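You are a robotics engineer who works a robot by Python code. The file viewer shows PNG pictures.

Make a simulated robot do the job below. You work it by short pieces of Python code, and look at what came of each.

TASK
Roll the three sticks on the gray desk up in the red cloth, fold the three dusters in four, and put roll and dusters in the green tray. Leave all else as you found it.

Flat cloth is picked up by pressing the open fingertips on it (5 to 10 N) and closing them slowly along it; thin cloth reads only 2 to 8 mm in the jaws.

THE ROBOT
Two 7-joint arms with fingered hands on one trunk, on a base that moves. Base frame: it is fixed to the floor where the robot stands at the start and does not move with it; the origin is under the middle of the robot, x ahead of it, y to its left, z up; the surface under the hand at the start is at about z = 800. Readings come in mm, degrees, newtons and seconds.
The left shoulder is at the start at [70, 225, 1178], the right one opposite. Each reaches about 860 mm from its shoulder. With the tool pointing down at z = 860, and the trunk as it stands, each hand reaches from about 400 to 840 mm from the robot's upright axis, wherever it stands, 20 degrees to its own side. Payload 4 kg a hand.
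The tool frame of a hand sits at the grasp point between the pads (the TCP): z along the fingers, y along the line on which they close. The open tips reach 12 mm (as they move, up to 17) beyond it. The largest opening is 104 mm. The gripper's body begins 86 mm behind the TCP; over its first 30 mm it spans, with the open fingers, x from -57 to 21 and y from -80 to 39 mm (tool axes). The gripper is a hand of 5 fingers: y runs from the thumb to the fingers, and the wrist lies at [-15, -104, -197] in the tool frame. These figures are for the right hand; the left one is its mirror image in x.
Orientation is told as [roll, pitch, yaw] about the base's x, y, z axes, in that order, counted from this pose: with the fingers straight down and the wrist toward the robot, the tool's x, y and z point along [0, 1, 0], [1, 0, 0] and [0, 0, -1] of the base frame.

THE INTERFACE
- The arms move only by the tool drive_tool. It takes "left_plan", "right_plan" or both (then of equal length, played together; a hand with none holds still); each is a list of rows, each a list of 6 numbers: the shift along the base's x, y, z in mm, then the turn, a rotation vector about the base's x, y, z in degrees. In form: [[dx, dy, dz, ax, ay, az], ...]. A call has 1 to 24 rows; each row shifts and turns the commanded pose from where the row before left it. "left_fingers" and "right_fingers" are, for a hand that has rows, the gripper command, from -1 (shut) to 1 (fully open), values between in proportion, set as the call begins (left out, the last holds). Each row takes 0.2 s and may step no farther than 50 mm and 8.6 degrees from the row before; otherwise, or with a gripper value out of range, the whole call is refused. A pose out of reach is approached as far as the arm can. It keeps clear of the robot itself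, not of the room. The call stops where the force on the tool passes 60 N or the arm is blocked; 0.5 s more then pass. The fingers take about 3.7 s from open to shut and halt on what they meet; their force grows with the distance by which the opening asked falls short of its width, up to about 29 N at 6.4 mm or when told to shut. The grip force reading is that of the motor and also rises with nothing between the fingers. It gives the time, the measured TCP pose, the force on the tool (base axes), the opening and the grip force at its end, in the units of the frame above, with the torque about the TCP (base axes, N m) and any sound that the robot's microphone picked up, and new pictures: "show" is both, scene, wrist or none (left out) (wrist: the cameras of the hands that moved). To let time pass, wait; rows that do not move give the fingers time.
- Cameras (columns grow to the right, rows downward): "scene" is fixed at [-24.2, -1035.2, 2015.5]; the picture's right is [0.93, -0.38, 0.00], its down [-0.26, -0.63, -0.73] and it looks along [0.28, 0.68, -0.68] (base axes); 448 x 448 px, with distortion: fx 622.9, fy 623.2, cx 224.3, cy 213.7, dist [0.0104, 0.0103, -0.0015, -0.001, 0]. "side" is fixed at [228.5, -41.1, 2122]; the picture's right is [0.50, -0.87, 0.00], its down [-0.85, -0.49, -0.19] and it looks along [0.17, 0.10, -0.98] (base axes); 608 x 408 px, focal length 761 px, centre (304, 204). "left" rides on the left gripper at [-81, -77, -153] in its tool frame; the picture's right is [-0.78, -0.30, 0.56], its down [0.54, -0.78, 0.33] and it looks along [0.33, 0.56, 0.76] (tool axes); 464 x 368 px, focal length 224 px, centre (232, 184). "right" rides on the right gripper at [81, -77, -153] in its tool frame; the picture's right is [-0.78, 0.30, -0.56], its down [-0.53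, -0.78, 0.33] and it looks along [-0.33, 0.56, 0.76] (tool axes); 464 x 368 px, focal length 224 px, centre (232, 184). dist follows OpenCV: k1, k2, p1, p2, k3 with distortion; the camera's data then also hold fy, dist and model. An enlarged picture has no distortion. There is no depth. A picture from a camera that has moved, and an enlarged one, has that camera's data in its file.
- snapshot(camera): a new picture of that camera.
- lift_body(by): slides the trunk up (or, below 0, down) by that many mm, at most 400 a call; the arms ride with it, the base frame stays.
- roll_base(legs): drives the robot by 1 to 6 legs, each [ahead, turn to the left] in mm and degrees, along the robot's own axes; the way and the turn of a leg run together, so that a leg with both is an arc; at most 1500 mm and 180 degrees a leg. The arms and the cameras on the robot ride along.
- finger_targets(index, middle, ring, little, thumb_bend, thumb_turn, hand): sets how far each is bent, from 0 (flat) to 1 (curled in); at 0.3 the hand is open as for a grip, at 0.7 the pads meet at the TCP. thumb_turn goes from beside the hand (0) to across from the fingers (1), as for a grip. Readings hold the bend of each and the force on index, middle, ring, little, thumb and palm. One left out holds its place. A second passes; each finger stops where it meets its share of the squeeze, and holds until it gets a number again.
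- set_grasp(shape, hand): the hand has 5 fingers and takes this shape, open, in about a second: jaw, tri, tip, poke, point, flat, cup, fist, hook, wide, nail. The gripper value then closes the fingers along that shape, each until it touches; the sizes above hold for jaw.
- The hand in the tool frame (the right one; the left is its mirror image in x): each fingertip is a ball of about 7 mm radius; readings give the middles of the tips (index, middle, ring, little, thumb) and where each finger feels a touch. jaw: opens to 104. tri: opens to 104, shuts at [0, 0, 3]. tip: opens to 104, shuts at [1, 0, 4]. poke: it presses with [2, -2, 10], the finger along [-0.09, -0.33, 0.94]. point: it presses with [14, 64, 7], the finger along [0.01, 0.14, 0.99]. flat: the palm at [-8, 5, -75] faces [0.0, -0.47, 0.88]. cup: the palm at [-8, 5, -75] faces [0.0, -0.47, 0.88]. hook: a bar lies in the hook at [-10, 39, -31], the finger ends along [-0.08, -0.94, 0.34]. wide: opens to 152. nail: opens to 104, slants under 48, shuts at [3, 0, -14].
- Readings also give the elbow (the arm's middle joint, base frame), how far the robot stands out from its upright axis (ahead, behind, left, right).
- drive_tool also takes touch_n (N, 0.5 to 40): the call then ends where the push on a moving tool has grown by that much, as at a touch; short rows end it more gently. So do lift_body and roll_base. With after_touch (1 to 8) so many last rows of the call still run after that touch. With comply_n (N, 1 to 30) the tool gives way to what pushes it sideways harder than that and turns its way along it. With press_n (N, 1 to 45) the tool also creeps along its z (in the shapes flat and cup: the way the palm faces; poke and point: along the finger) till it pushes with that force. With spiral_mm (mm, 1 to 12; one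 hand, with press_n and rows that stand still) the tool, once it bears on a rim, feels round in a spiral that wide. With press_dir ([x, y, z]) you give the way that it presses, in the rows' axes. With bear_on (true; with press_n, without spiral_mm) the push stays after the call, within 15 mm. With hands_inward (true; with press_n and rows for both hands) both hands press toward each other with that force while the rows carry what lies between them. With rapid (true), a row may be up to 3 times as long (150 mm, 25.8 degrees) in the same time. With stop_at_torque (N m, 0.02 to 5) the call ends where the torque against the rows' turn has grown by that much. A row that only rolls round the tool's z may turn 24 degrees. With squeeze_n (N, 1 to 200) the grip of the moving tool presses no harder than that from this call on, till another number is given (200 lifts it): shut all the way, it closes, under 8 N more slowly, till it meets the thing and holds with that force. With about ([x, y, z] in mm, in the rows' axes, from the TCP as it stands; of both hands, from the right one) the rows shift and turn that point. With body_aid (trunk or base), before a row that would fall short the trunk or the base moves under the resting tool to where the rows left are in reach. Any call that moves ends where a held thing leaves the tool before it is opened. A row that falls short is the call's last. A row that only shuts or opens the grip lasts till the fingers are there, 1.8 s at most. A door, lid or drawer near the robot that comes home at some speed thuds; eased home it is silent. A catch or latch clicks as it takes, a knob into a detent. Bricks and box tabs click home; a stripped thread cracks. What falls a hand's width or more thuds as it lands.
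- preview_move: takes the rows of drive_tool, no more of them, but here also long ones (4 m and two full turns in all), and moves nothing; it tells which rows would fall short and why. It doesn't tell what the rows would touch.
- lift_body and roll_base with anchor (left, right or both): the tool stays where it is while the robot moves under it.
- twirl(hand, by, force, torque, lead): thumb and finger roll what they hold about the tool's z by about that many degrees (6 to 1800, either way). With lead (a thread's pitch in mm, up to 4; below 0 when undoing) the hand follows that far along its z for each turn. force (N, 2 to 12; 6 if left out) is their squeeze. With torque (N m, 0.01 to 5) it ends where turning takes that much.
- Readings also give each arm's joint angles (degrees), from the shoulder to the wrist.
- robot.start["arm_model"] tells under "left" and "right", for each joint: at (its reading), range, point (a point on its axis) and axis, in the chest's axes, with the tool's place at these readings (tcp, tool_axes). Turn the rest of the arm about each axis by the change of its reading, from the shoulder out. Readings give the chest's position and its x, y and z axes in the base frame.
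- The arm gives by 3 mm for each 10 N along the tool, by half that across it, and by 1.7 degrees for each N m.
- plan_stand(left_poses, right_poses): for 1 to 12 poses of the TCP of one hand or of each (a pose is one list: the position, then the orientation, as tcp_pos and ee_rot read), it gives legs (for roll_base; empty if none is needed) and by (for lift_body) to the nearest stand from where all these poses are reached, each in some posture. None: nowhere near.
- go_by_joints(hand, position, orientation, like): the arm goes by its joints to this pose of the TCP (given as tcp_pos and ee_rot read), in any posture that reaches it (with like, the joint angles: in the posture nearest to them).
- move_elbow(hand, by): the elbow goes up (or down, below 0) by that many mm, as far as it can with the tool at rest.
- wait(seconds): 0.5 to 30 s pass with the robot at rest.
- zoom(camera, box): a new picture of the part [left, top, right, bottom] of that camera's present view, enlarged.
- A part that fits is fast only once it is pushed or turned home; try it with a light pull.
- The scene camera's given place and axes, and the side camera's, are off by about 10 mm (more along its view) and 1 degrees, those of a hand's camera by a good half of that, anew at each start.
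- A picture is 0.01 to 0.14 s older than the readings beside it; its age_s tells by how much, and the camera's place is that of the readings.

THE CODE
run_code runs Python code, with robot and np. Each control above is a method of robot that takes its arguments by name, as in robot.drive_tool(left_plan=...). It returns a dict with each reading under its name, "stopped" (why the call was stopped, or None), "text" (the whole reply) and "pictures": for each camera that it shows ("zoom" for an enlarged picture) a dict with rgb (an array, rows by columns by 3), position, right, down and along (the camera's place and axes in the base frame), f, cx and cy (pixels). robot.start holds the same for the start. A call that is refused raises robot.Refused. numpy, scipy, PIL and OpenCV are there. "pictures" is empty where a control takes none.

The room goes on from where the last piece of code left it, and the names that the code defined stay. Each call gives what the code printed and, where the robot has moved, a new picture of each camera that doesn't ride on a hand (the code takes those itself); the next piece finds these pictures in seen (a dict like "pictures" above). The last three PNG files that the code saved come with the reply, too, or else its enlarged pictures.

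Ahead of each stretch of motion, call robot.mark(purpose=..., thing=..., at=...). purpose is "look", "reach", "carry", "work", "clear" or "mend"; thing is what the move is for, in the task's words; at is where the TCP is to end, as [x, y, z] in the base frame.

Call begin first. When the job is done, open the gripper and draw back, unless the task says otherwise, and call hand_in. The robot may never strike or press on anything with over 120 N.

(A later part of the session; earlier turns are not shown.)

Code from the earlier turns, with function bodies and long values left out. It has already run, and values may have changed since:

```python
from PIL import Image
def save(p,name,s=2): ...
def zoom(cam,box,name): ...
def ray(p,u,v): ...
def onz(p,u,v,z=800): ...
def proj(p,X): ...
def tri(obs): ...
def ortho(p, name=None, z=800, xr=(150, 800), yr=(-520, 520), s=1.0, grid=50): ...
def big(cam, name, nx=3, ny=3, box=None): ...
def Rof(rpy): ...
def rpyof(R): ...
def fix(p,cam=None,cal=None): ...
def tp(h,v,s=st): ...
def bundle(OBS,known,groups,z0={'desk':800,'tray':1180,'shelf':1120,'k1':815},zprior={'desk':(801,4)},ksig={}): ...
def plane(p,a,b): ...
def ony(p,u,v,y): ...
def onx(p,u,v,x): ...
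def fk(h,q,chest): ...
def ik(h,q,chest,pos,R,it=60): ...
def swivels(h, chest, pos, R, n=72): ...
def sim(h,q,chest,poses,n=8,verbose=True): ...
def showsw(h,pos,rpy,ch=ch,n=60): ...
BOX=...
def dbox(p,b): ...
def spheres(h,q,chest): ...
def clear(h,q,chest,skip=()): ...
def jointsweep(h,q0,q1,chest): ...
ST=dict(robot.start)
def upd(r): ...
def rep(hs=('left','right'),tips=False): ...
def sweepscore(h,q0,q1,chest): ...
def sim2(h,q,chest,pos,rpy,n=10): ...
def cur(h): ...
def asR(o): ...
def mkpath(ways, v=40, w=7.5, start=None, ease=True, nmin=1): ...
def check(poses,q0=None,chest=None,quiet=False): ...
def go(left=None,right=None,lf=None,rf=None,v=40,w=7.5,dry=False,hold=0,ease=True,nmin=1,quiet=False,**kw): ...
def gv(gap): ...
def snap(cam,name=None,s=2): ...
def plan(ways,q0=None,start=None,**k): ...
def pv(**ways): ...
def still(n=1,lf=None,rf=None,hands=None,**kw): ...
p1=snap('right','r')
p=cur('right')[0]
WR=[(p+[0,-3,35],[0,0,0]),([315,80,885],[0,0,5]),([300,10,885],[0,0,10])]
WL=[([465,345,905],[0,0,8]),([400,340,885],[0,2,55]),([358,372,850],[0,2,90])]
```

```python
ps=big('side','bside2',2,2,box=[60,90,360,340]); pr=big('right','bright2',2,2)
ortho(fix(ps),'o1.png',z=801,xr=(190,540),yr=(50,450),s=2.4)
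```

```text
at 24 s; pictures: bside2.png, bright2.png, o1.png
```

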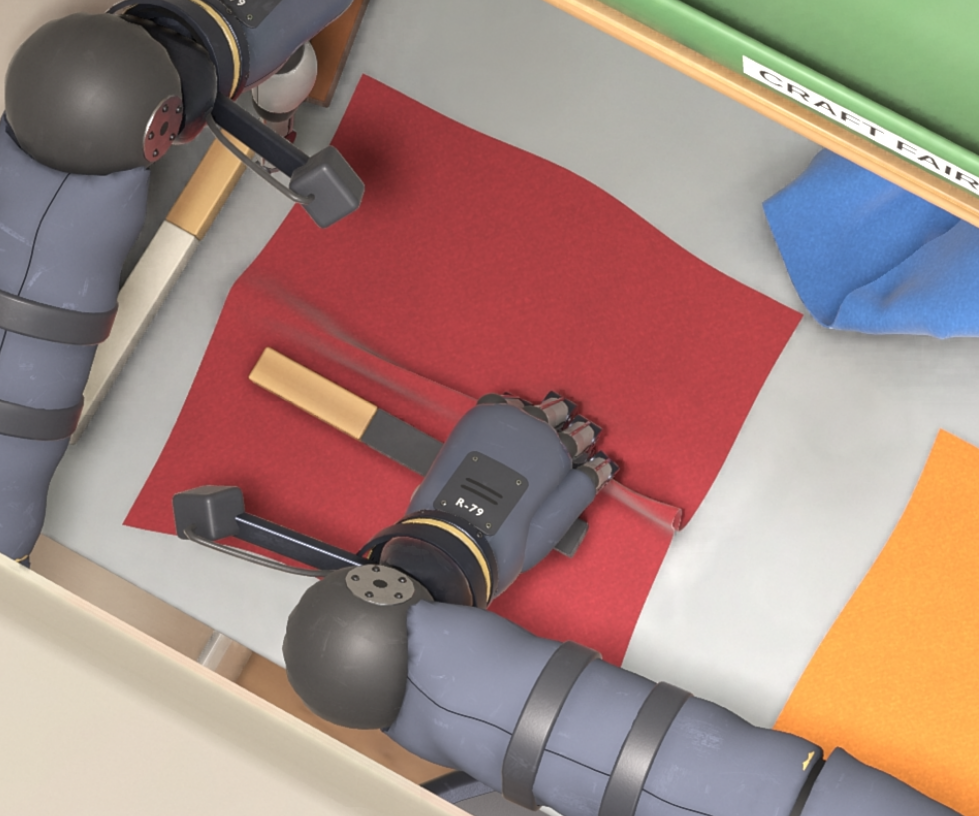

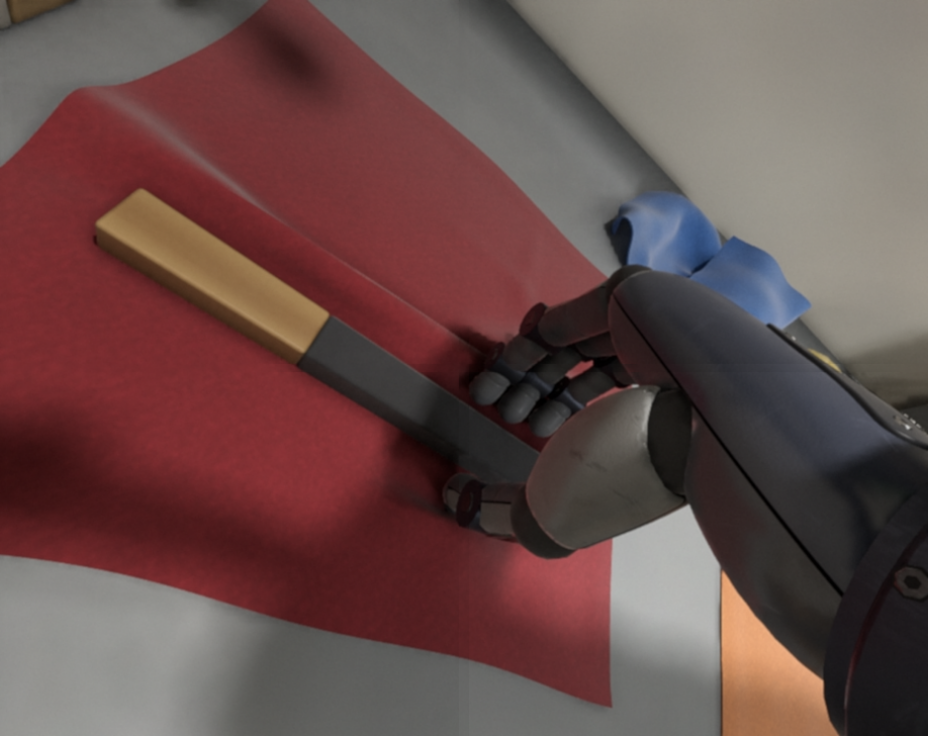

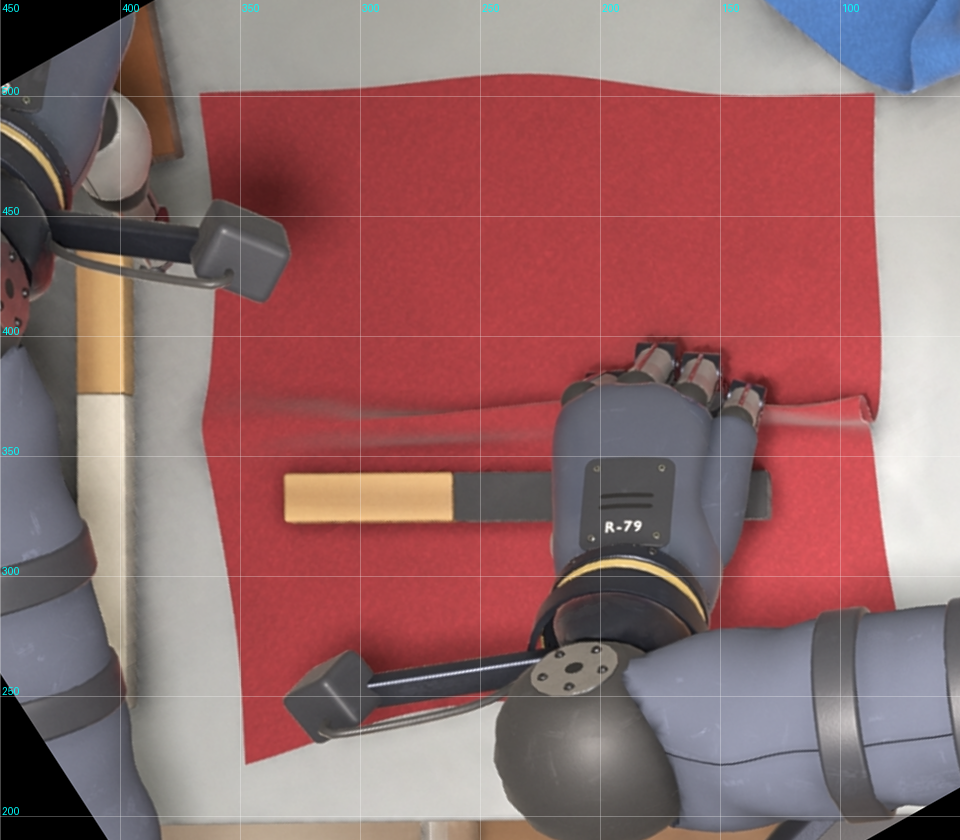

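```python
ortho(fix(pr),'o2.png',z=801,xr=(190,540),yr=(50,450),s=2)
p=cur('right')[0]
WR=[(p+[0,-3,40],[0,0,0]),([315,80,885],[0,0,5]),([300,10,885],[0,0,10])]
WL=[([465,345,905],[0,0,8]),([400,338,890],[0,0,55]),([358,365,860],[0,0,90])]
robot.mark(purpose='reach',thing='silver stick',at=[358,378,813])
r=go(left=WL,right=WR,lf=gv(76)); rep(tips=True)
ps=big('side','bside2',2,2,box=[60,90,360,340]); pl=big('left','bleft2',2,2)
ortho(fix(ps),'o1.png',z=801,xr=(190,540),yr=(50,470),s=2.4)
```

```text
{"left joints allow a turn about the tool's z of": [120.0, -40.0], "right joints allow a turn about the tool's z of": [50.0, -100.0]}
t 26.8 stopped None chest [0.1, 0.1, 1317.6]
left [357.2, 364.5, 860.1] [0.0, 0.0, 90.1] F [0.8, -0.4, 0.5] gap 75.8 grip 0.0 ff [0.1, 0.1, 0.0, 0.0, 0.1, 0.0] 
   q [-9.0, 8.0, 0.9, 115.0, -29.9, -104.2, 82.5] elbow [39.0, 272.0, 992.0] clear 10 ('hand5', 'lwall')
   tips [[-5.9, 45.2, 3.8], [10.4, 44.7, 3.8], [26.8, 46.4, 0.0], [41.9, 47.2, -14.0], [0.6, -45.7, 2.9]] bend [0.41, 0.41, 0.41, 0.42, 0.41, 0.99]
right [300.3, 10.3, 885.3] [-0.1, -0.2, 10.0] F [0.0, 0.6, 1.4] gap 31.6 grip 0.0 ff [0.1, 0.0, 0.0, 0.0, 0.1, 0.0] 
   q [33.7, 21.8, -94.6, 124.0, -5.3, -96.5, 85.1] elbow [243.0, -329.0, 1056.0] clear 210 ('fore0.0', 'shelf')
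   tips [[5.7, 22.6, 4.1], [-11.8, 23.8, 3.0], [-27.0, 24.3, 0.5], [-43.5, 25.9, -11.9], [0.1, -24.2, 2.5]] bend [0.57, 0.58, 0.57, 0.58, 0.58, 1.0]
at 27 s; pictures: scene, side, bside2.png, bleft2.png, o1.png
```

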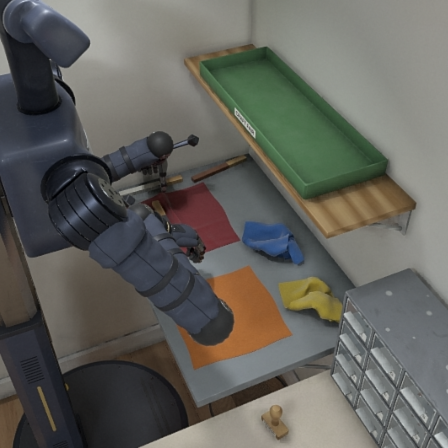

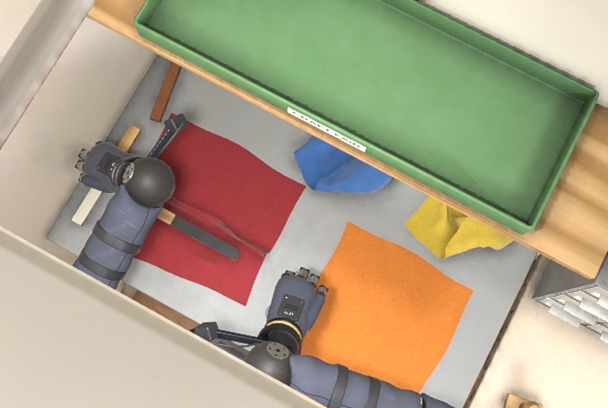

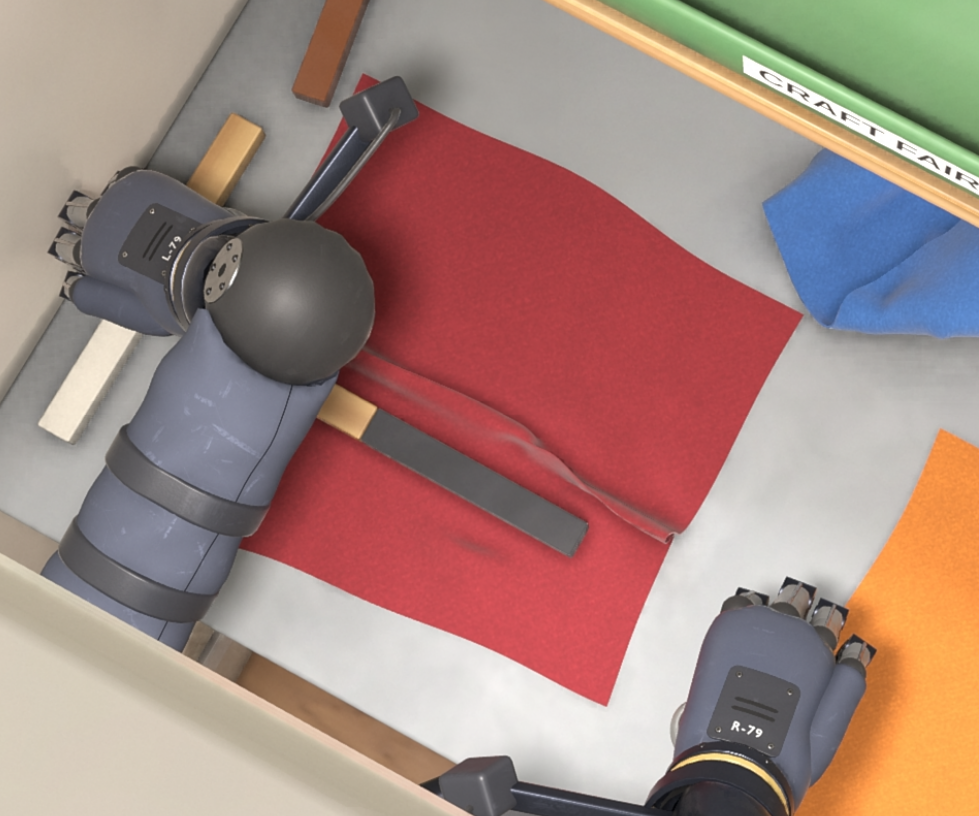

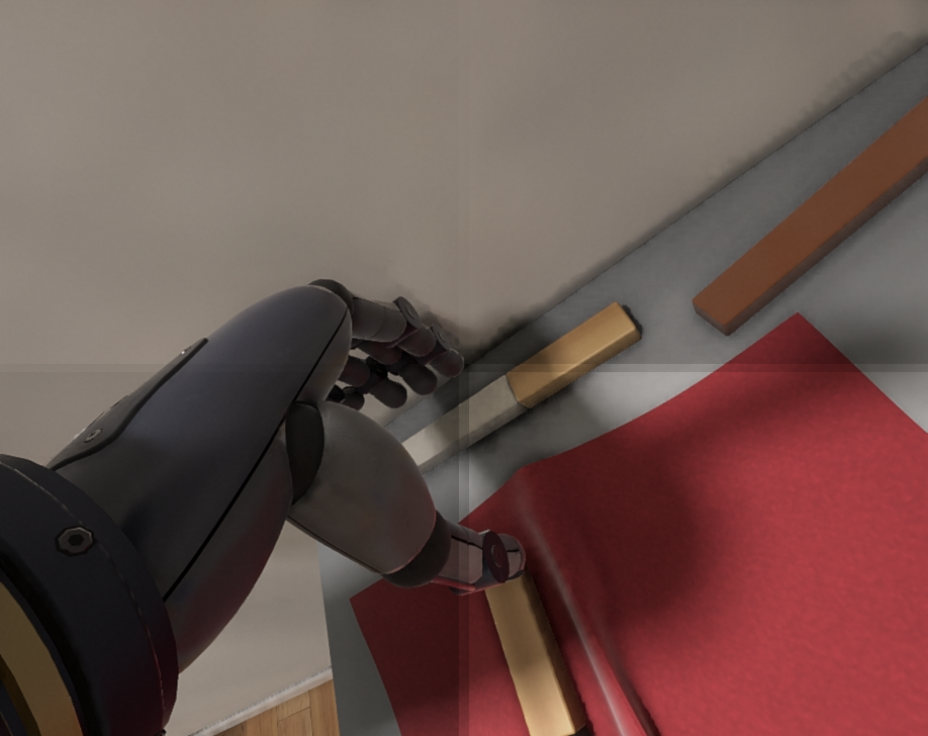

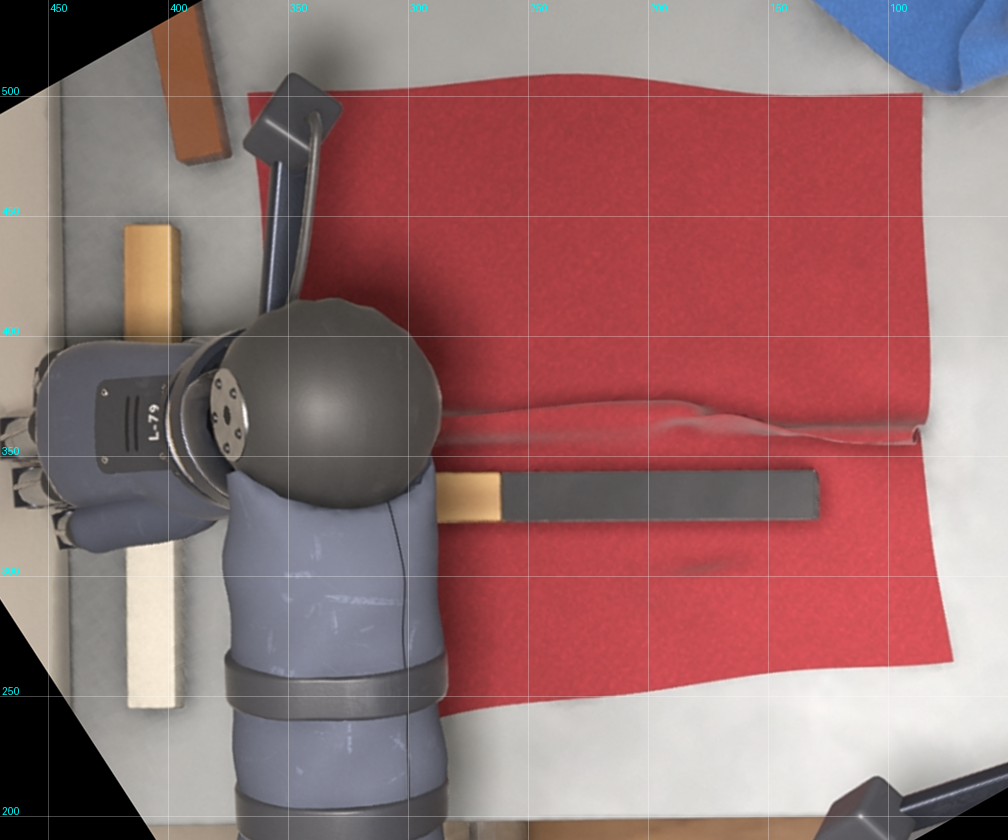

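```python
pr=big('right','bright2',2,2,box=[0,0,300,240])
z1=zoom('side',[215,215,315,290],'z1')
ortho(fix(pl),'o1.png',z=800,xr=(200,700),yr=(250,520),s=2)
```

```text
z1 (408, 608, 3) 4141.7 516.2 -59.8
at 27 s; pictures: bright2.png, z1.png, o1.png
```

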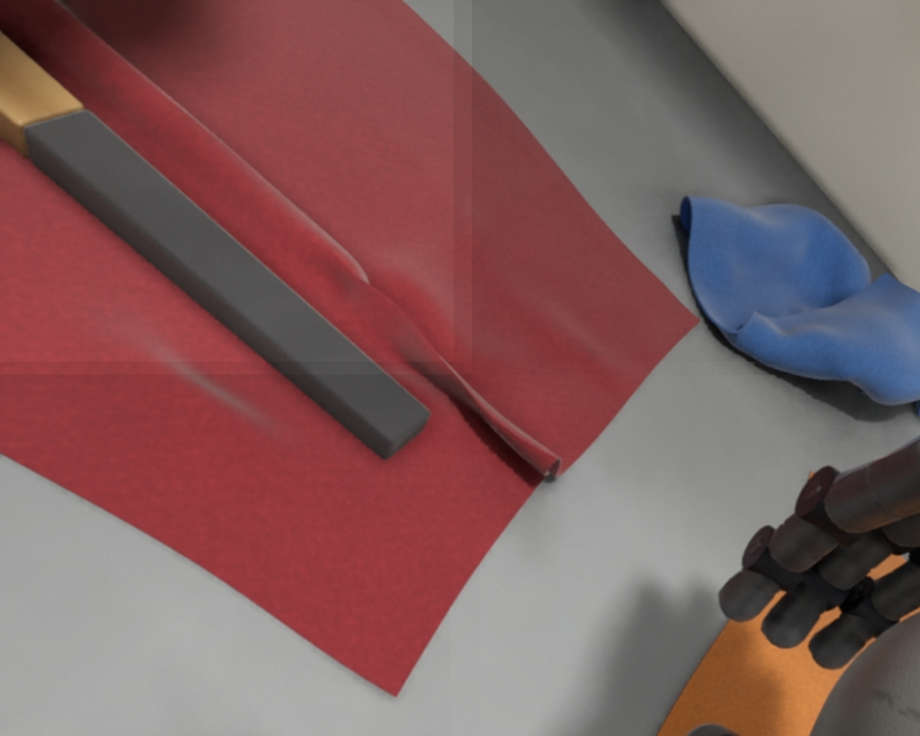

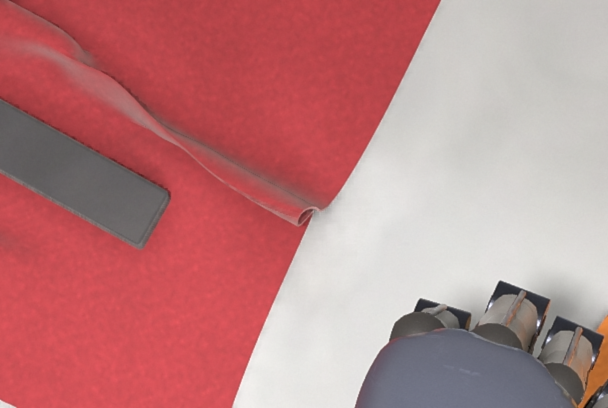

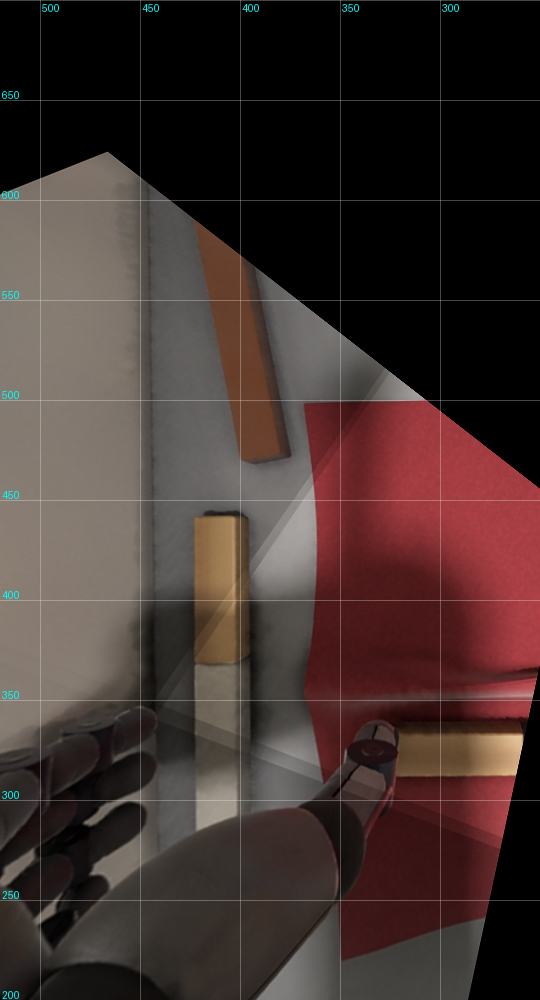

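```python
fp=fix(ps)
print('PIP outer',onz(fp,49,243,900),onz(fp,58,213,900))
fpl=fix(pl)
print('desk edge',onz(fpl,700,198,800),onz(fpl,560,299,800),onz(fp,0,405,800),onz(fp,200,62,800))
print('stick2 top',onz(fpl,506,375,813.3),onz(fpl,520,403,813.3),onz(fpl,618,303,813.3),onz(fpl,638,331,813.3))
print('stick2 side',onz(fp,39,424,813.3),onz(fp,69,440,813.3),onz(fp,232,113,813.3),onz(fp,263,129,813.3))
print('stick3',onz(fpl,694,299,813.3),onz(fpl,723,326,813.3),onz(fp,293,92,813.3),onz(fp,323,101,813.3))
print('A',onz(fp,586,522,814),onz(fp,570,554,814),onz(fp,377,408,814),onz(fp,361,438,814))
z1=zoom('side',[40,100,160,230],'z1')
```

```text
PIP outer [325.8 427.8 900. ] [341.3 432.3 900. ]
desk edge [504.1 447.8 800. ] [417.3 445.4 800. ] [244.5 440.7 800. ] [462.7 449.8 800. ]
stick2 top [372.8 413.7 813.3] [373.6 394.4 813.3] [441.7 413.1 813.3] [441.8 393.9 813.3]
stick2 side [245.8 412.  813.3] [246.3 393.4 813.3] [444.1 414.  813.3] [444.6 394.3 813.3]
stick3 [469.2 392.7 813.3] [471.1 374.3 813.3] [470.8 391.1 813.3] [474.5 374.1 813.3]
A [343.3 130.3 814. ] [324.3 129.1 814. ] [341.7 259.  814. ] [323.5 258.  814. ]
z1 (408, 608, 3) 2389.4 944.2 326.4
at 27 s; pictures: z1.png
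```

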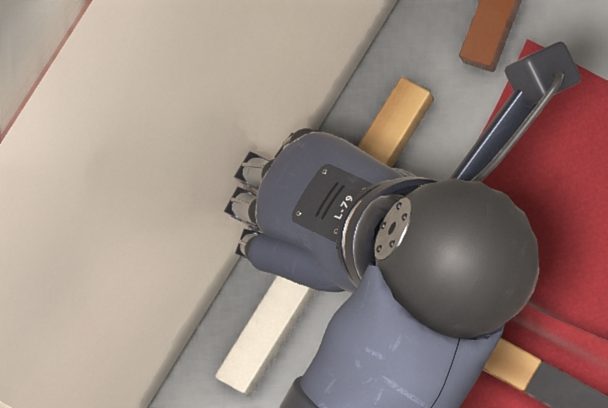

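```python
WL=[([312,376,838],[0,0,90]),([305,377.5,814.5],[0,1.5,90])]
go(left=WL,dry=True)
robot.mark(purpose='reach',thing='silver stick',at=[305,378,814])
r=go(left=WL,v=25); rep(['left'],tips=True)
pl=big('left','bleft2',1,1,box=[140,110,340,310]); save(pl,'bleft2.png',2)
```

```text
chk left 3 rows q [-20.   8.   4. 115. -26. -94.  87.] elbow [ -20.  274. 1003.] err 0.0 margin 13 clear -5 ('hand5', 'lwall')
every row is in reach
left fingertips at the last pose, as now bent (base frame): [[312.0, 423.0, 809.0], [295.0, 423.0, 809.0], [279.0, 424.0, 813.0], [264.0, 426.0, 827.0], [306.0, 332.0, 813.0]]
{'left_touch': [None, [9.7, 67.0, -38.1], None, None, None], "left joints allow a turn about the tool's z of": [120.0, -50.0]}
t 28.3 stopped None chest [-0.4, -5.2, 1318.5]
left [309.1, 371.6, 824.2] [-0.1, -1.0, 89.6] F [3.8, -17.5, 20.0] gap 74.0 grip 0.1 ff [0.1, 37.3, 0.0, 0.0, 0.0, 0.0] 
   q [-19.0, 11.6, -0.1, 115.3, -27.0, -97.5, 90.2] elbow [-16.0, 292.0, 1006.0] clear 5 ('hand5', 'lwall')
   tips [[-5.9, 45.2, 3.8], [10.6, 40.3, 2.5], [26.8, 46.4, 0.0], [41.9, 47.2, -14.0], [0.6, -45.7, 2.9]] bend [0.41, 0.44, 0.41, 0.42, 0.41, 0.99]
at 28 s; pictures: scene, side, bleft2.png
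```

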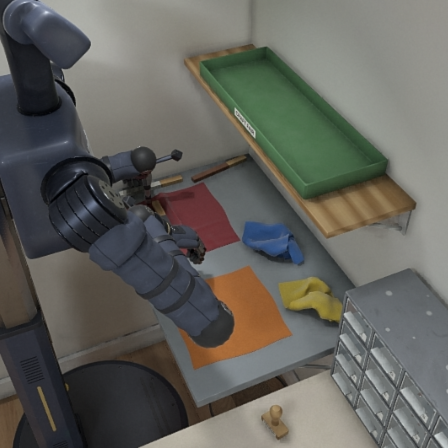

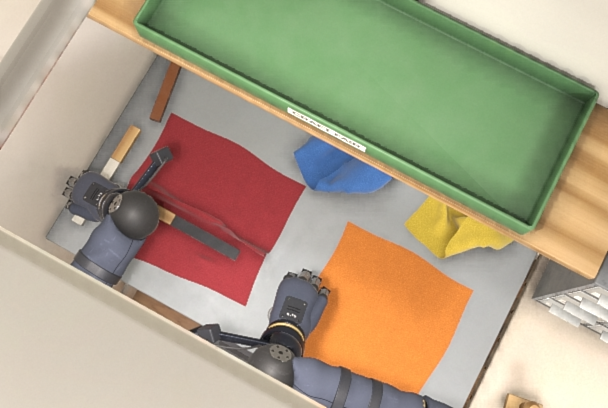

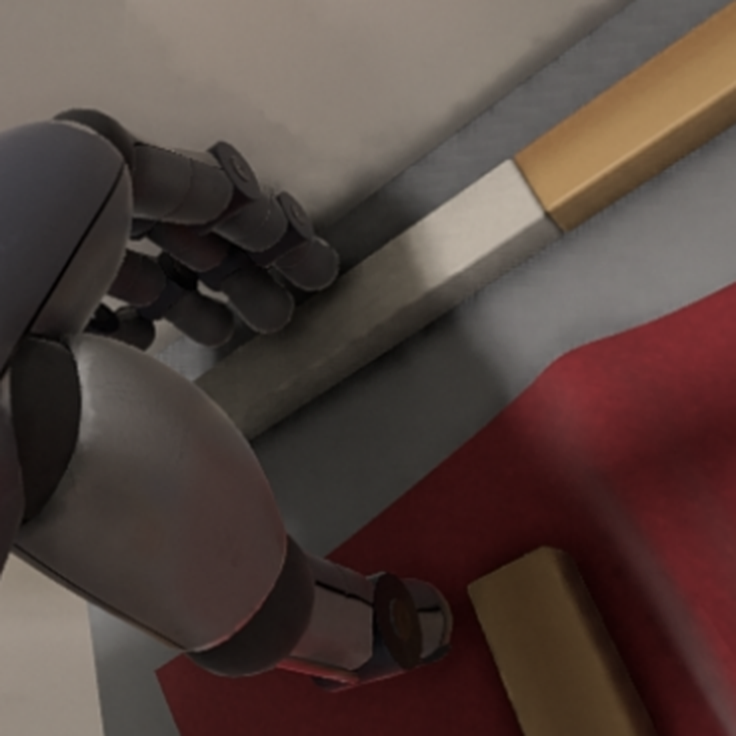

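```python
robot.mark(purpose='mend',thing='left knuckle off the wall',at=[305,364,830])
r=upd(robot.drive_tool(left_plan=[[0,-8,10,0,0,0],[0,-6,5,0,0,0]])); rep(['left'],tips=True); print(r.get('left_touch'))
BOX['lwall']=([-900,439,0],[900,600,2500])
pl=big('left','bleft2',2,2)
```

```text
t 29.2 stopped None chest [-0.1, -0.5, 1317.7]
left [304.9, 363.9, 830.0] [0.1, 1.3, 90.1] F [0.5, -0.5, -1.3] gap 79.2 grip 0.0 ff [0.0, 0.0, 0.0, 0.0, 0.1, 0.1] 
   q [-19.3, 12.7, -1.1, 117.8, -24.4, -100.4, 91.0] elbow [-18.0, 297.0, 1007.0] clear 10 ('hand5', 'lwall')
   tips [[-5.9, 45.2, 3.8], [12.6, 52.2, 3.6], [26.8, 46.4, 0.0], [41.9, 47.2, -14.0], [0.6, -45.7, 2.9]] bend [0.41, 0.35, 0.41, 0.42, 0.41, 0.99]
None
at 29 s; pictures: scene, side, bleft2.png
```

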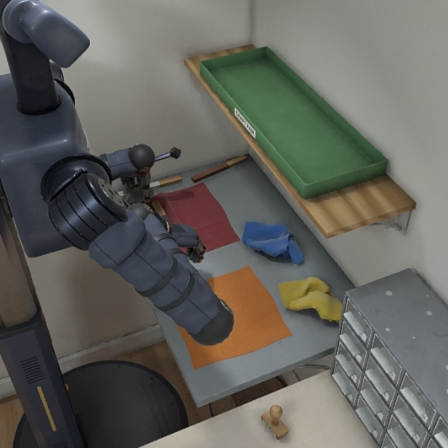

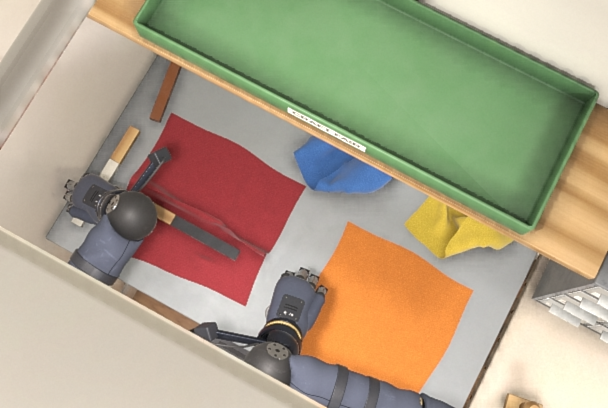

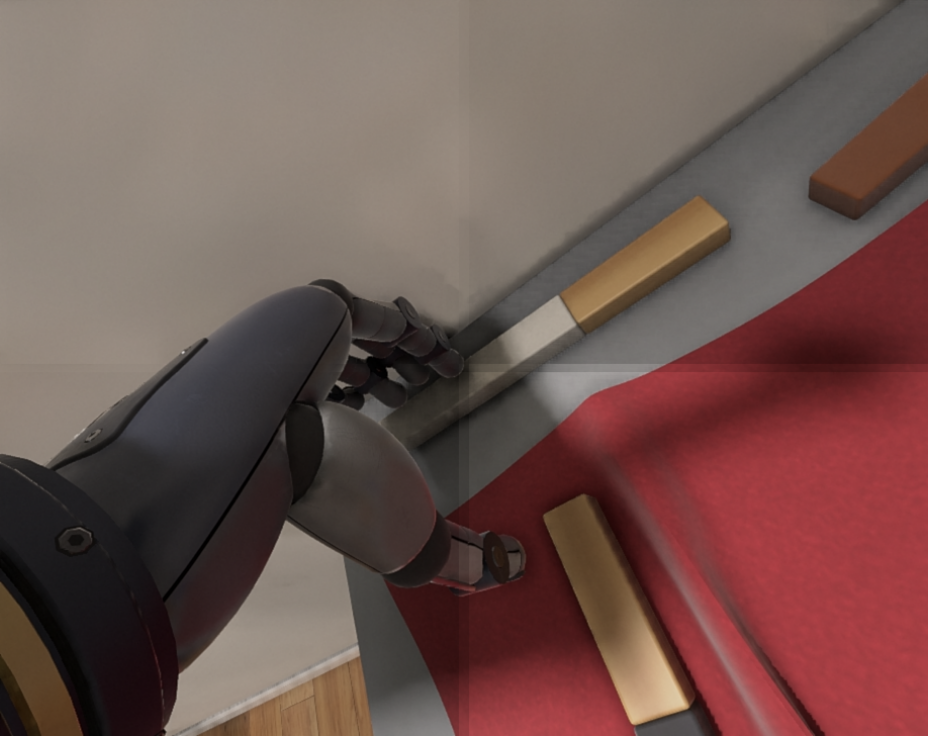

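```python
robot.mark(purpose='reach',thing='silver stick',at=[305,362,814])
r=go(left=[([305,362,827],[0,0.7,90])],lf=1,nmin=4,ease=False,hold=1); rep(['left'],tips=True)
if max(ST['left_finger forces'])<2:
    r=go(left=[([305,362.5,814.3],[0,0.7,90])],v=3,ease=False,touch_n=5); rep(['left'],tips=True)
pl=big('left','bleft2',1,1,box=[140,110,340,310]); save(pl,'bleft2.png',2)
```

```text
{"left joints allow a turn about the tool's z of": [120.0, -50.0]}
t 30.4 stopped None chest [0.1, 0.1, 1317.8]
left [305.4, 362.3, 826.2] [-0.1, 1.1, 90.0] F [0.7, 0.5, 0.4] gap 96.1 grip 0.1 ff [0.0, 0.0, 0.0, 0.0, 0.1, 0.0] 
   q [-19.4, 12.4, -1.5, 117.3, -25.0, -99.7, 91.6] elbow [-18.0, 295.0, 1007.0] clear 2 ('hand5', 'lwall')
   tips [[-5.7, 57.2, 3.6], [10.9, 59.9, 3.7], [28.1, 59.5, 0.7], [42.9, 56.8, -18.9], [0.1, -59.0, 1.2]] bend [0.31, 0.3, 0.3, 0.31, 0.35, 0.97]
{"left joints allow a turn about the tool's z of": [120.0, -50.0]}
t 31.9 stopped None chest [0.1, 0.1, 1317.8]
left [305.5, 362.3, 814.3] [0.1, 0.7, 89.7] F [1.1, -0.1, 0.4] gap 96.1 grip 0.0 ff [0.2, 0.0, 0.1, 0.0, 0.0, 0.1] 
   q [-19.4, 12.1, -1.9, 115.0, -25.6, -97.8, 92.4] elbow [-19.0, 294.0, 1007.0] clear 2 ('hand5', 'lwall')
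   tips [[-5.7, 57.2, 3.6], [10.9, 59.9, 3.7], [28.1, 59.5, 0.7], [42.9, 56.8, -18.9], [0.1, -59.0, 1.2]] bend [0.31, 0.3, 0.3, 0.31, 0.35, 0.97]
at 33 s; pictures: scene, side, bleft2.png
```

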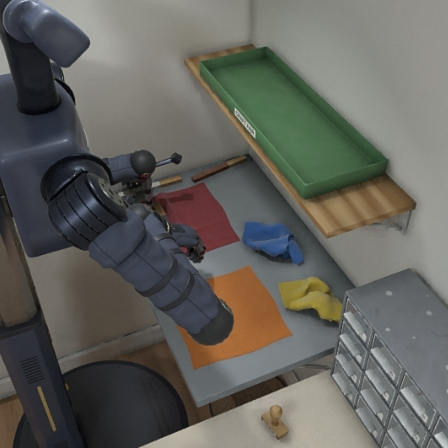

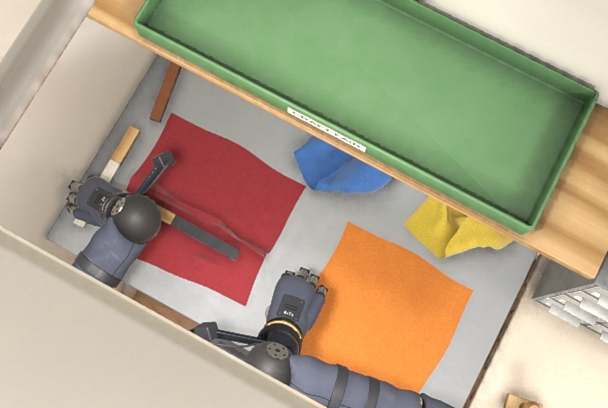

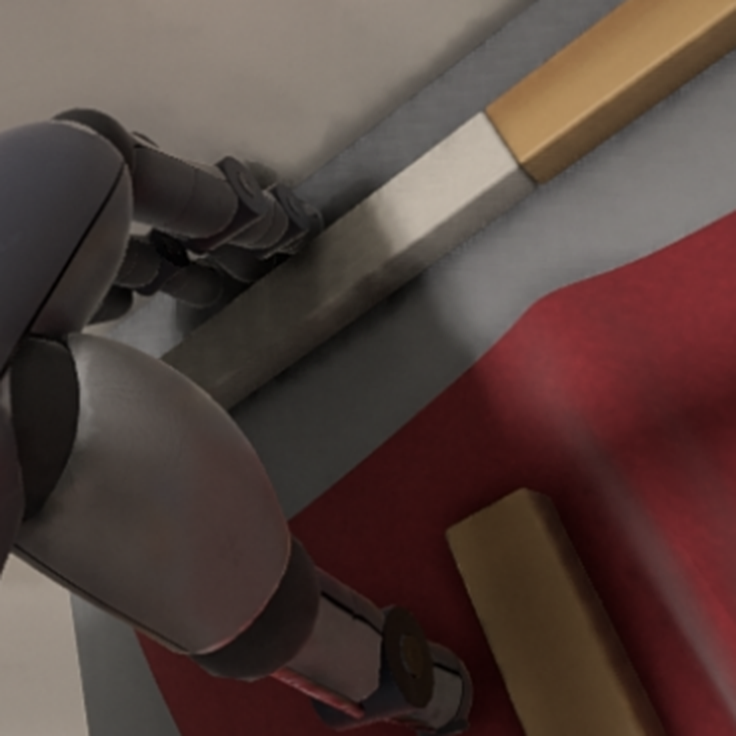

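```python
rows=[[0,0,0,0,0,0]]*2+[[0,1.45,0,0,0,0]]*11+[[0,1.45,-0.4,0,0,0]]*3+[[0,1,0,0,0,0]]+[[0]*6]*2
r=upd(robot.drive_tool(left_plan=rows,left_fingers=-1,squeeze_n=18)); rep(['left'],tips=True); print(r.get('left_touch'))
pl=big('left','bleft2',2,2)
```

```text
t 42.9 stopped None chest [-0.6, -1.0, 1317.8]
left [305.0, 381.3, 815.3] [0.1, 0.6, 89.5] F [-1.9, -4.6, 4.2] gap 36.8 grip 18.2 ff [0.1, 9.7, 0.0, 0.0, 13.0, 0.1] 
   q [-19.8, 13.6, 0.7, 114.6, -23.4, -96.3, 91.0] elbow [-20.0, 303.0, 1009.0] clear -17 ('hand5', 'lwall')
   tips [[-4.8, 39.8, 6.9], [12.3, 15.1, 6.8], [26.9, 26.2, 1.0], [43.5, 27.0, -12.1], [-1.5, -10.9, -0.1]] bend [0.41, 0.62, 0.56, 0.56, 0.62, 1.0]
[None, [10.0, 11.5, 6.6], None, None, [0.9, -5.9, 2.4]]
at 43 s; pictures: scene, side, bleft2.png
```

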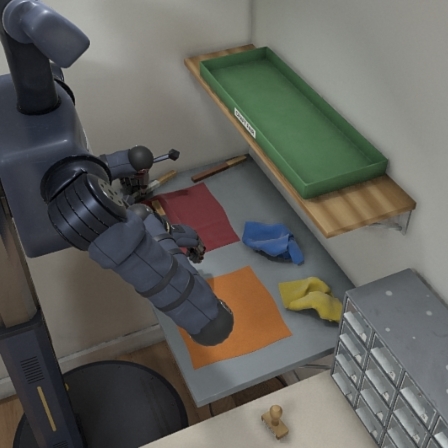

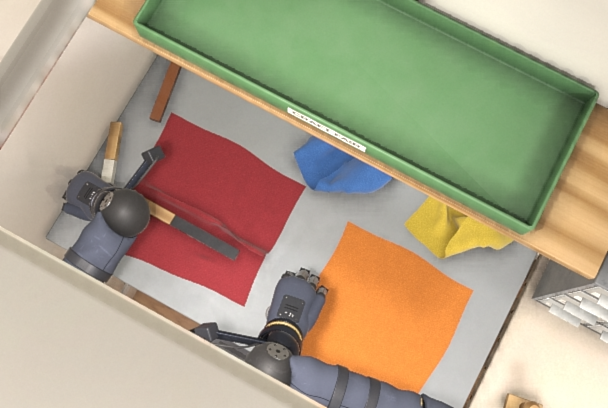

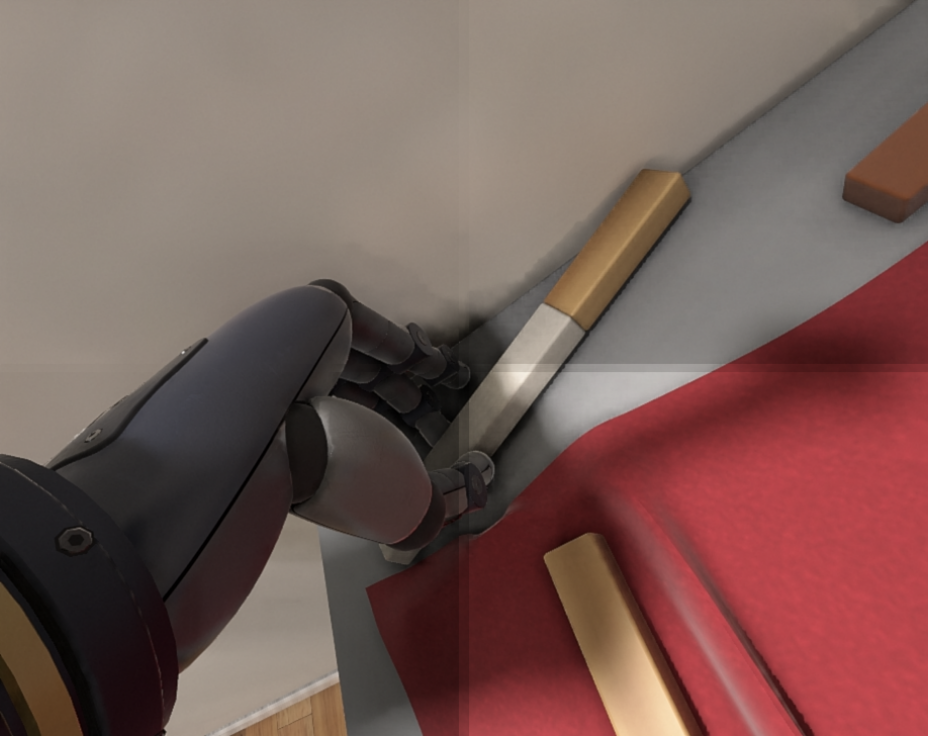

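```python
robot.mark(purpose='mend',thing='grip on the silver stick',at=[305,379,816])
r=upd(robot.drive_tool(left_plan=[[0,-3,1,0,0,0],[0,-3,1,0,0,0],[0]*6],left_fingers=-1)); rep(['left'],tips=True); print(r.get('left_touch'))
```

```text
t 43.6 stopped None chest [0.2, -0.2, 1317.8]
left [305.5, 376.8, 815.9] [0.1, 0.6, 89.5] F [0.2, 0.6, 0.0] gap 36.4 grip 18.1 ff [0.1, 10.2, 0.1, 0.0, 10.5, 0.0] 
   q [-19.7, 13.1, 0.1, 115.0, -24.1, -96.8, 91.1] elbow [-20.0, 300.0, 1009.0] clear -12 ('hand5', 'lwall')
   tips [[-4.8, 39.8, 6.9], [12.3, 15.1, 6.8], [26.9, 26.2, 1.0], [43.5, 27.0, -12.1], [-1.7, -10.7, 1.6]] bend [0.41, 0.61, 0.56, 0.56, 0.62, 1.0]
[None, [9.7, 10.9, 6.6], None, None, [-0.2, -4.6, 1.8]]
at 44 s; pictures: scene, side
```

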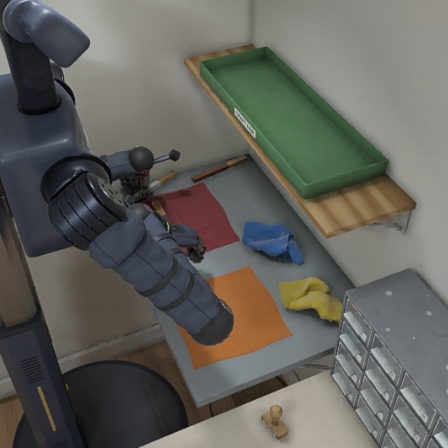

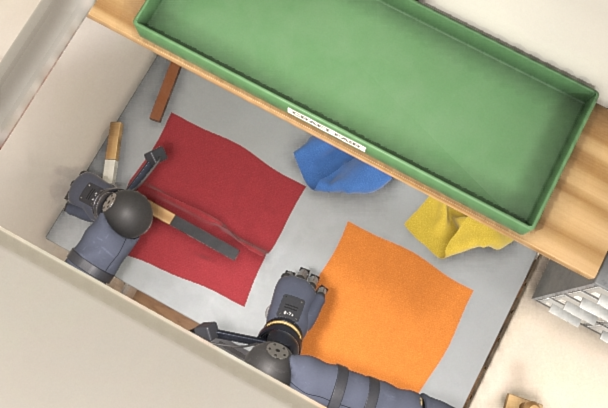

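```python
pl=big('left','bleft2',2,2); ps=big('side','bside2',2,2,box=[40,90,340,340])
a=ortho(fix(pl),None,z=814,xr=(200,500),yr=(280,470),s=3); b=ortho(fix(ps),None,z=814,xr=(200,500),yr=(280,470),s=3)
def cat(ims,name):
    I=Image.new('RGB',(sum(i.width for i in ims),max(i.height for i in ims))); x=0
    for i in ims: I.paste(i,(x,0)); x+=i.width
    I.save(name)
cat([a,b],'o1.png')
```

```text
at 44 s; pictures: bleft2.png, bside2.png, o1.png
```

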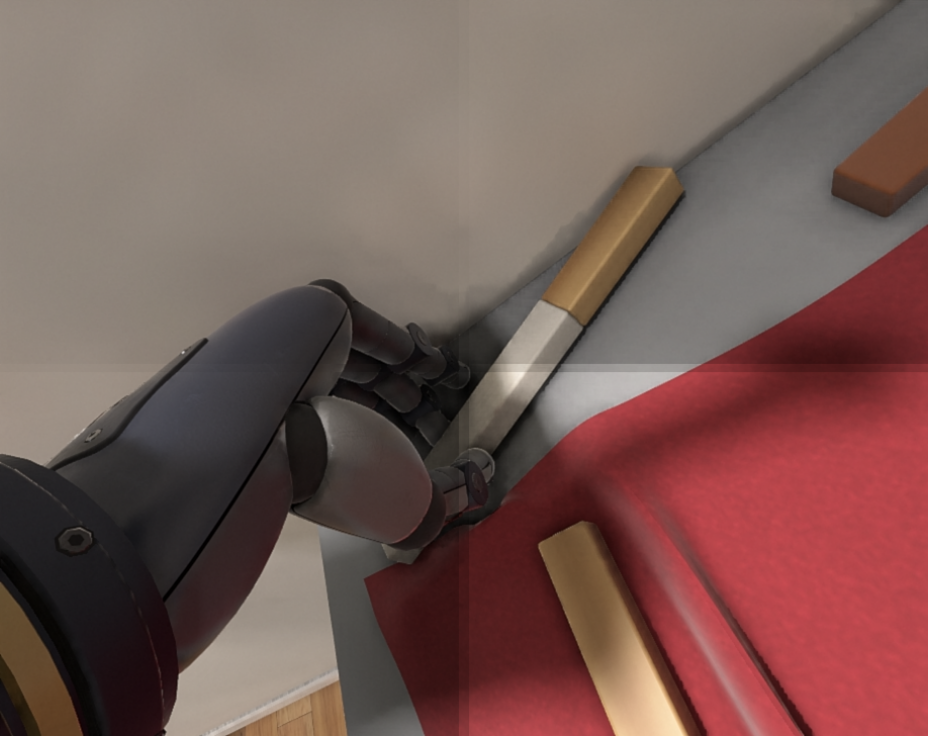

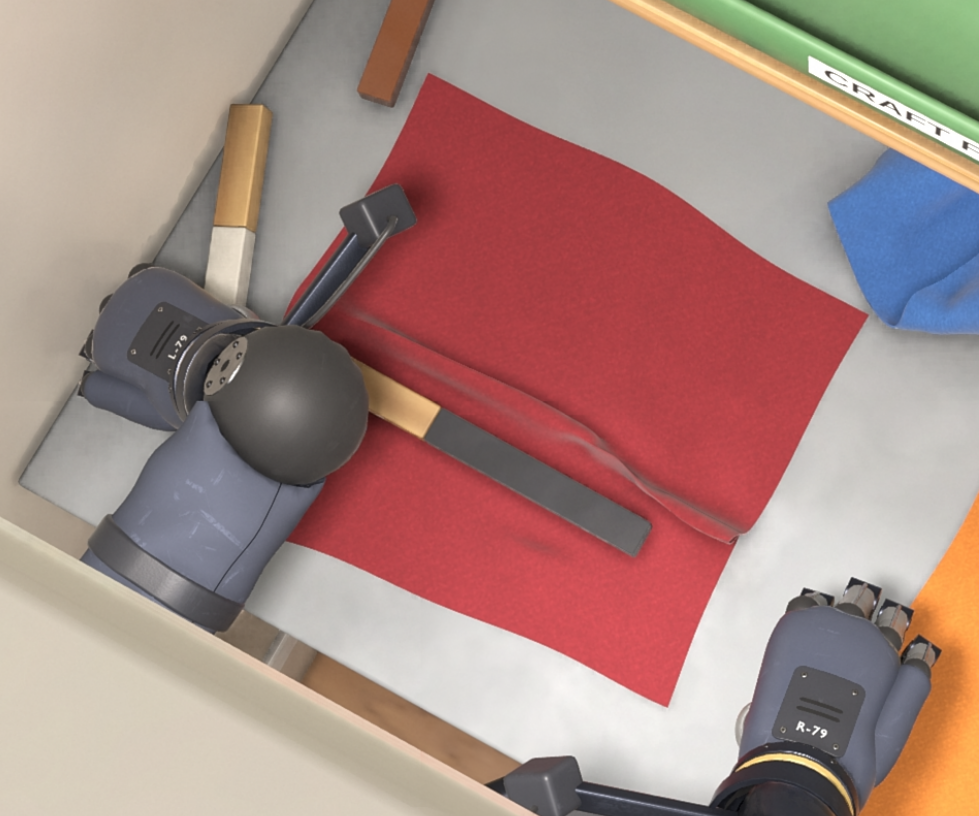

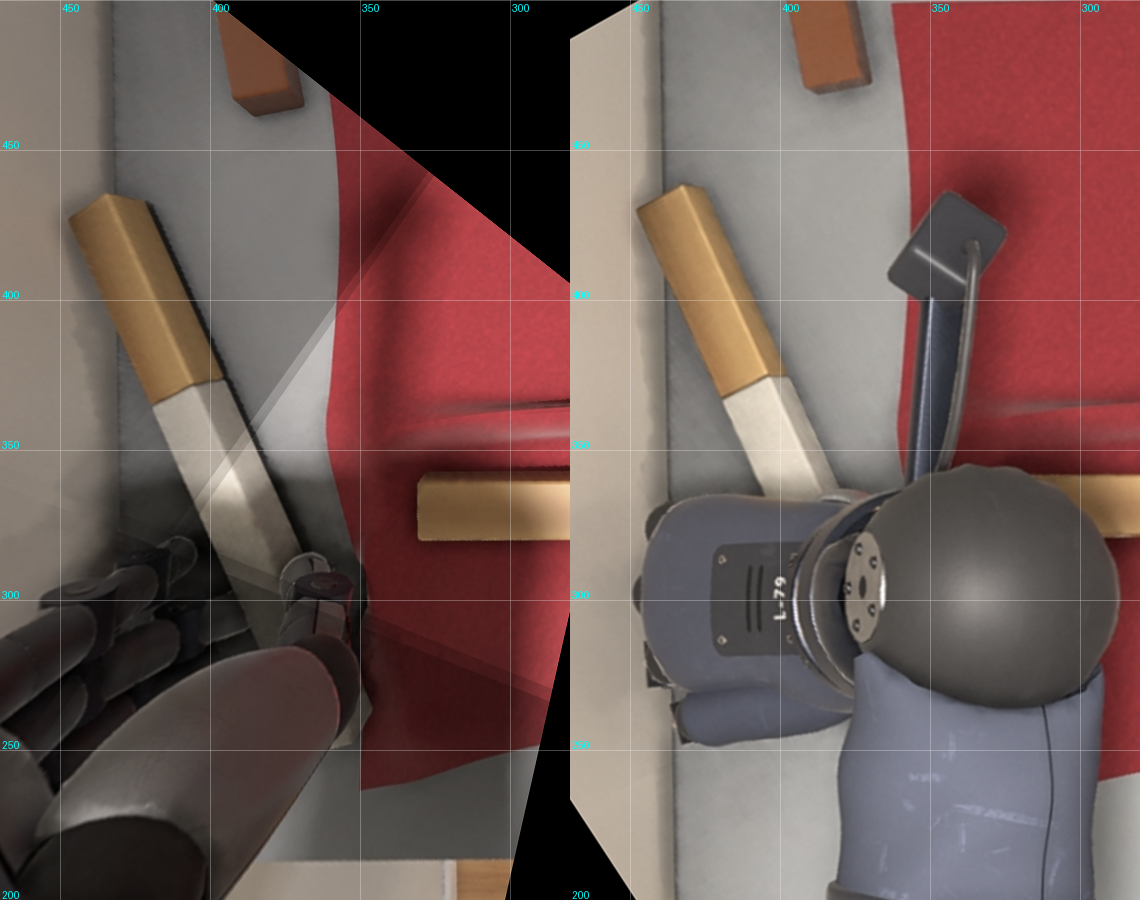

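```python
rows=[[0]*6]*3+[[0,0.7,0,0,0,5]]*4
r=upd(robot.drive_tool(left_plan=rows,left_fingers=gv(40))); rep(['left'],tips=True); print(r.get('left_touch'))
pl=big('left','bleft2',2,2); ps=big('side',None,2,2,box=[40,90,340,340])
a=ortho(fix(pl),None,z=813.5,xr=(200,500),yr=(280,470),s=3); b=ortho(fix(ps),None,z=813.5,xr=(200,500),yr=(280,470),s=3)
cat([a,b],'o1.png')
```

```text
t 45.5 stopped None chest [0.3, -0.1, 1317.6]
left [305.0, 379.8, 815.1] [0.0, 0.7, 109.8] F [1.1, -0.8, 0.1] gap 20.2 grip 0.0 ff [1.6, 1.4, 0.0, 0.0, 2.5, 0.0] 
   q [-13.1, 7.1, 4.3, 109.9, -28.0, -106.5, 100.5] elbow [15.0, 267.0, 994.0] clear -8 ('hand5', 'lwall')
   tips [[-5.2, 20.0, 4.5], [12.1, 18.5, 6.8], [27.1, 28.1, 0.9], [42.8, 30.6, -11.9], [-1.8, -13.8, 2.0]] bend [0.61, 0.6, 0.54, 0.55, 0.62, 1.0]
[[-5.9, 12.5, 3.6], [9.3, 13.8, 10.1], None, None, [-0.5, -6.5, 1.8]]
at 51 s; pictures: scene, side, bleft2.png, o1.png
```

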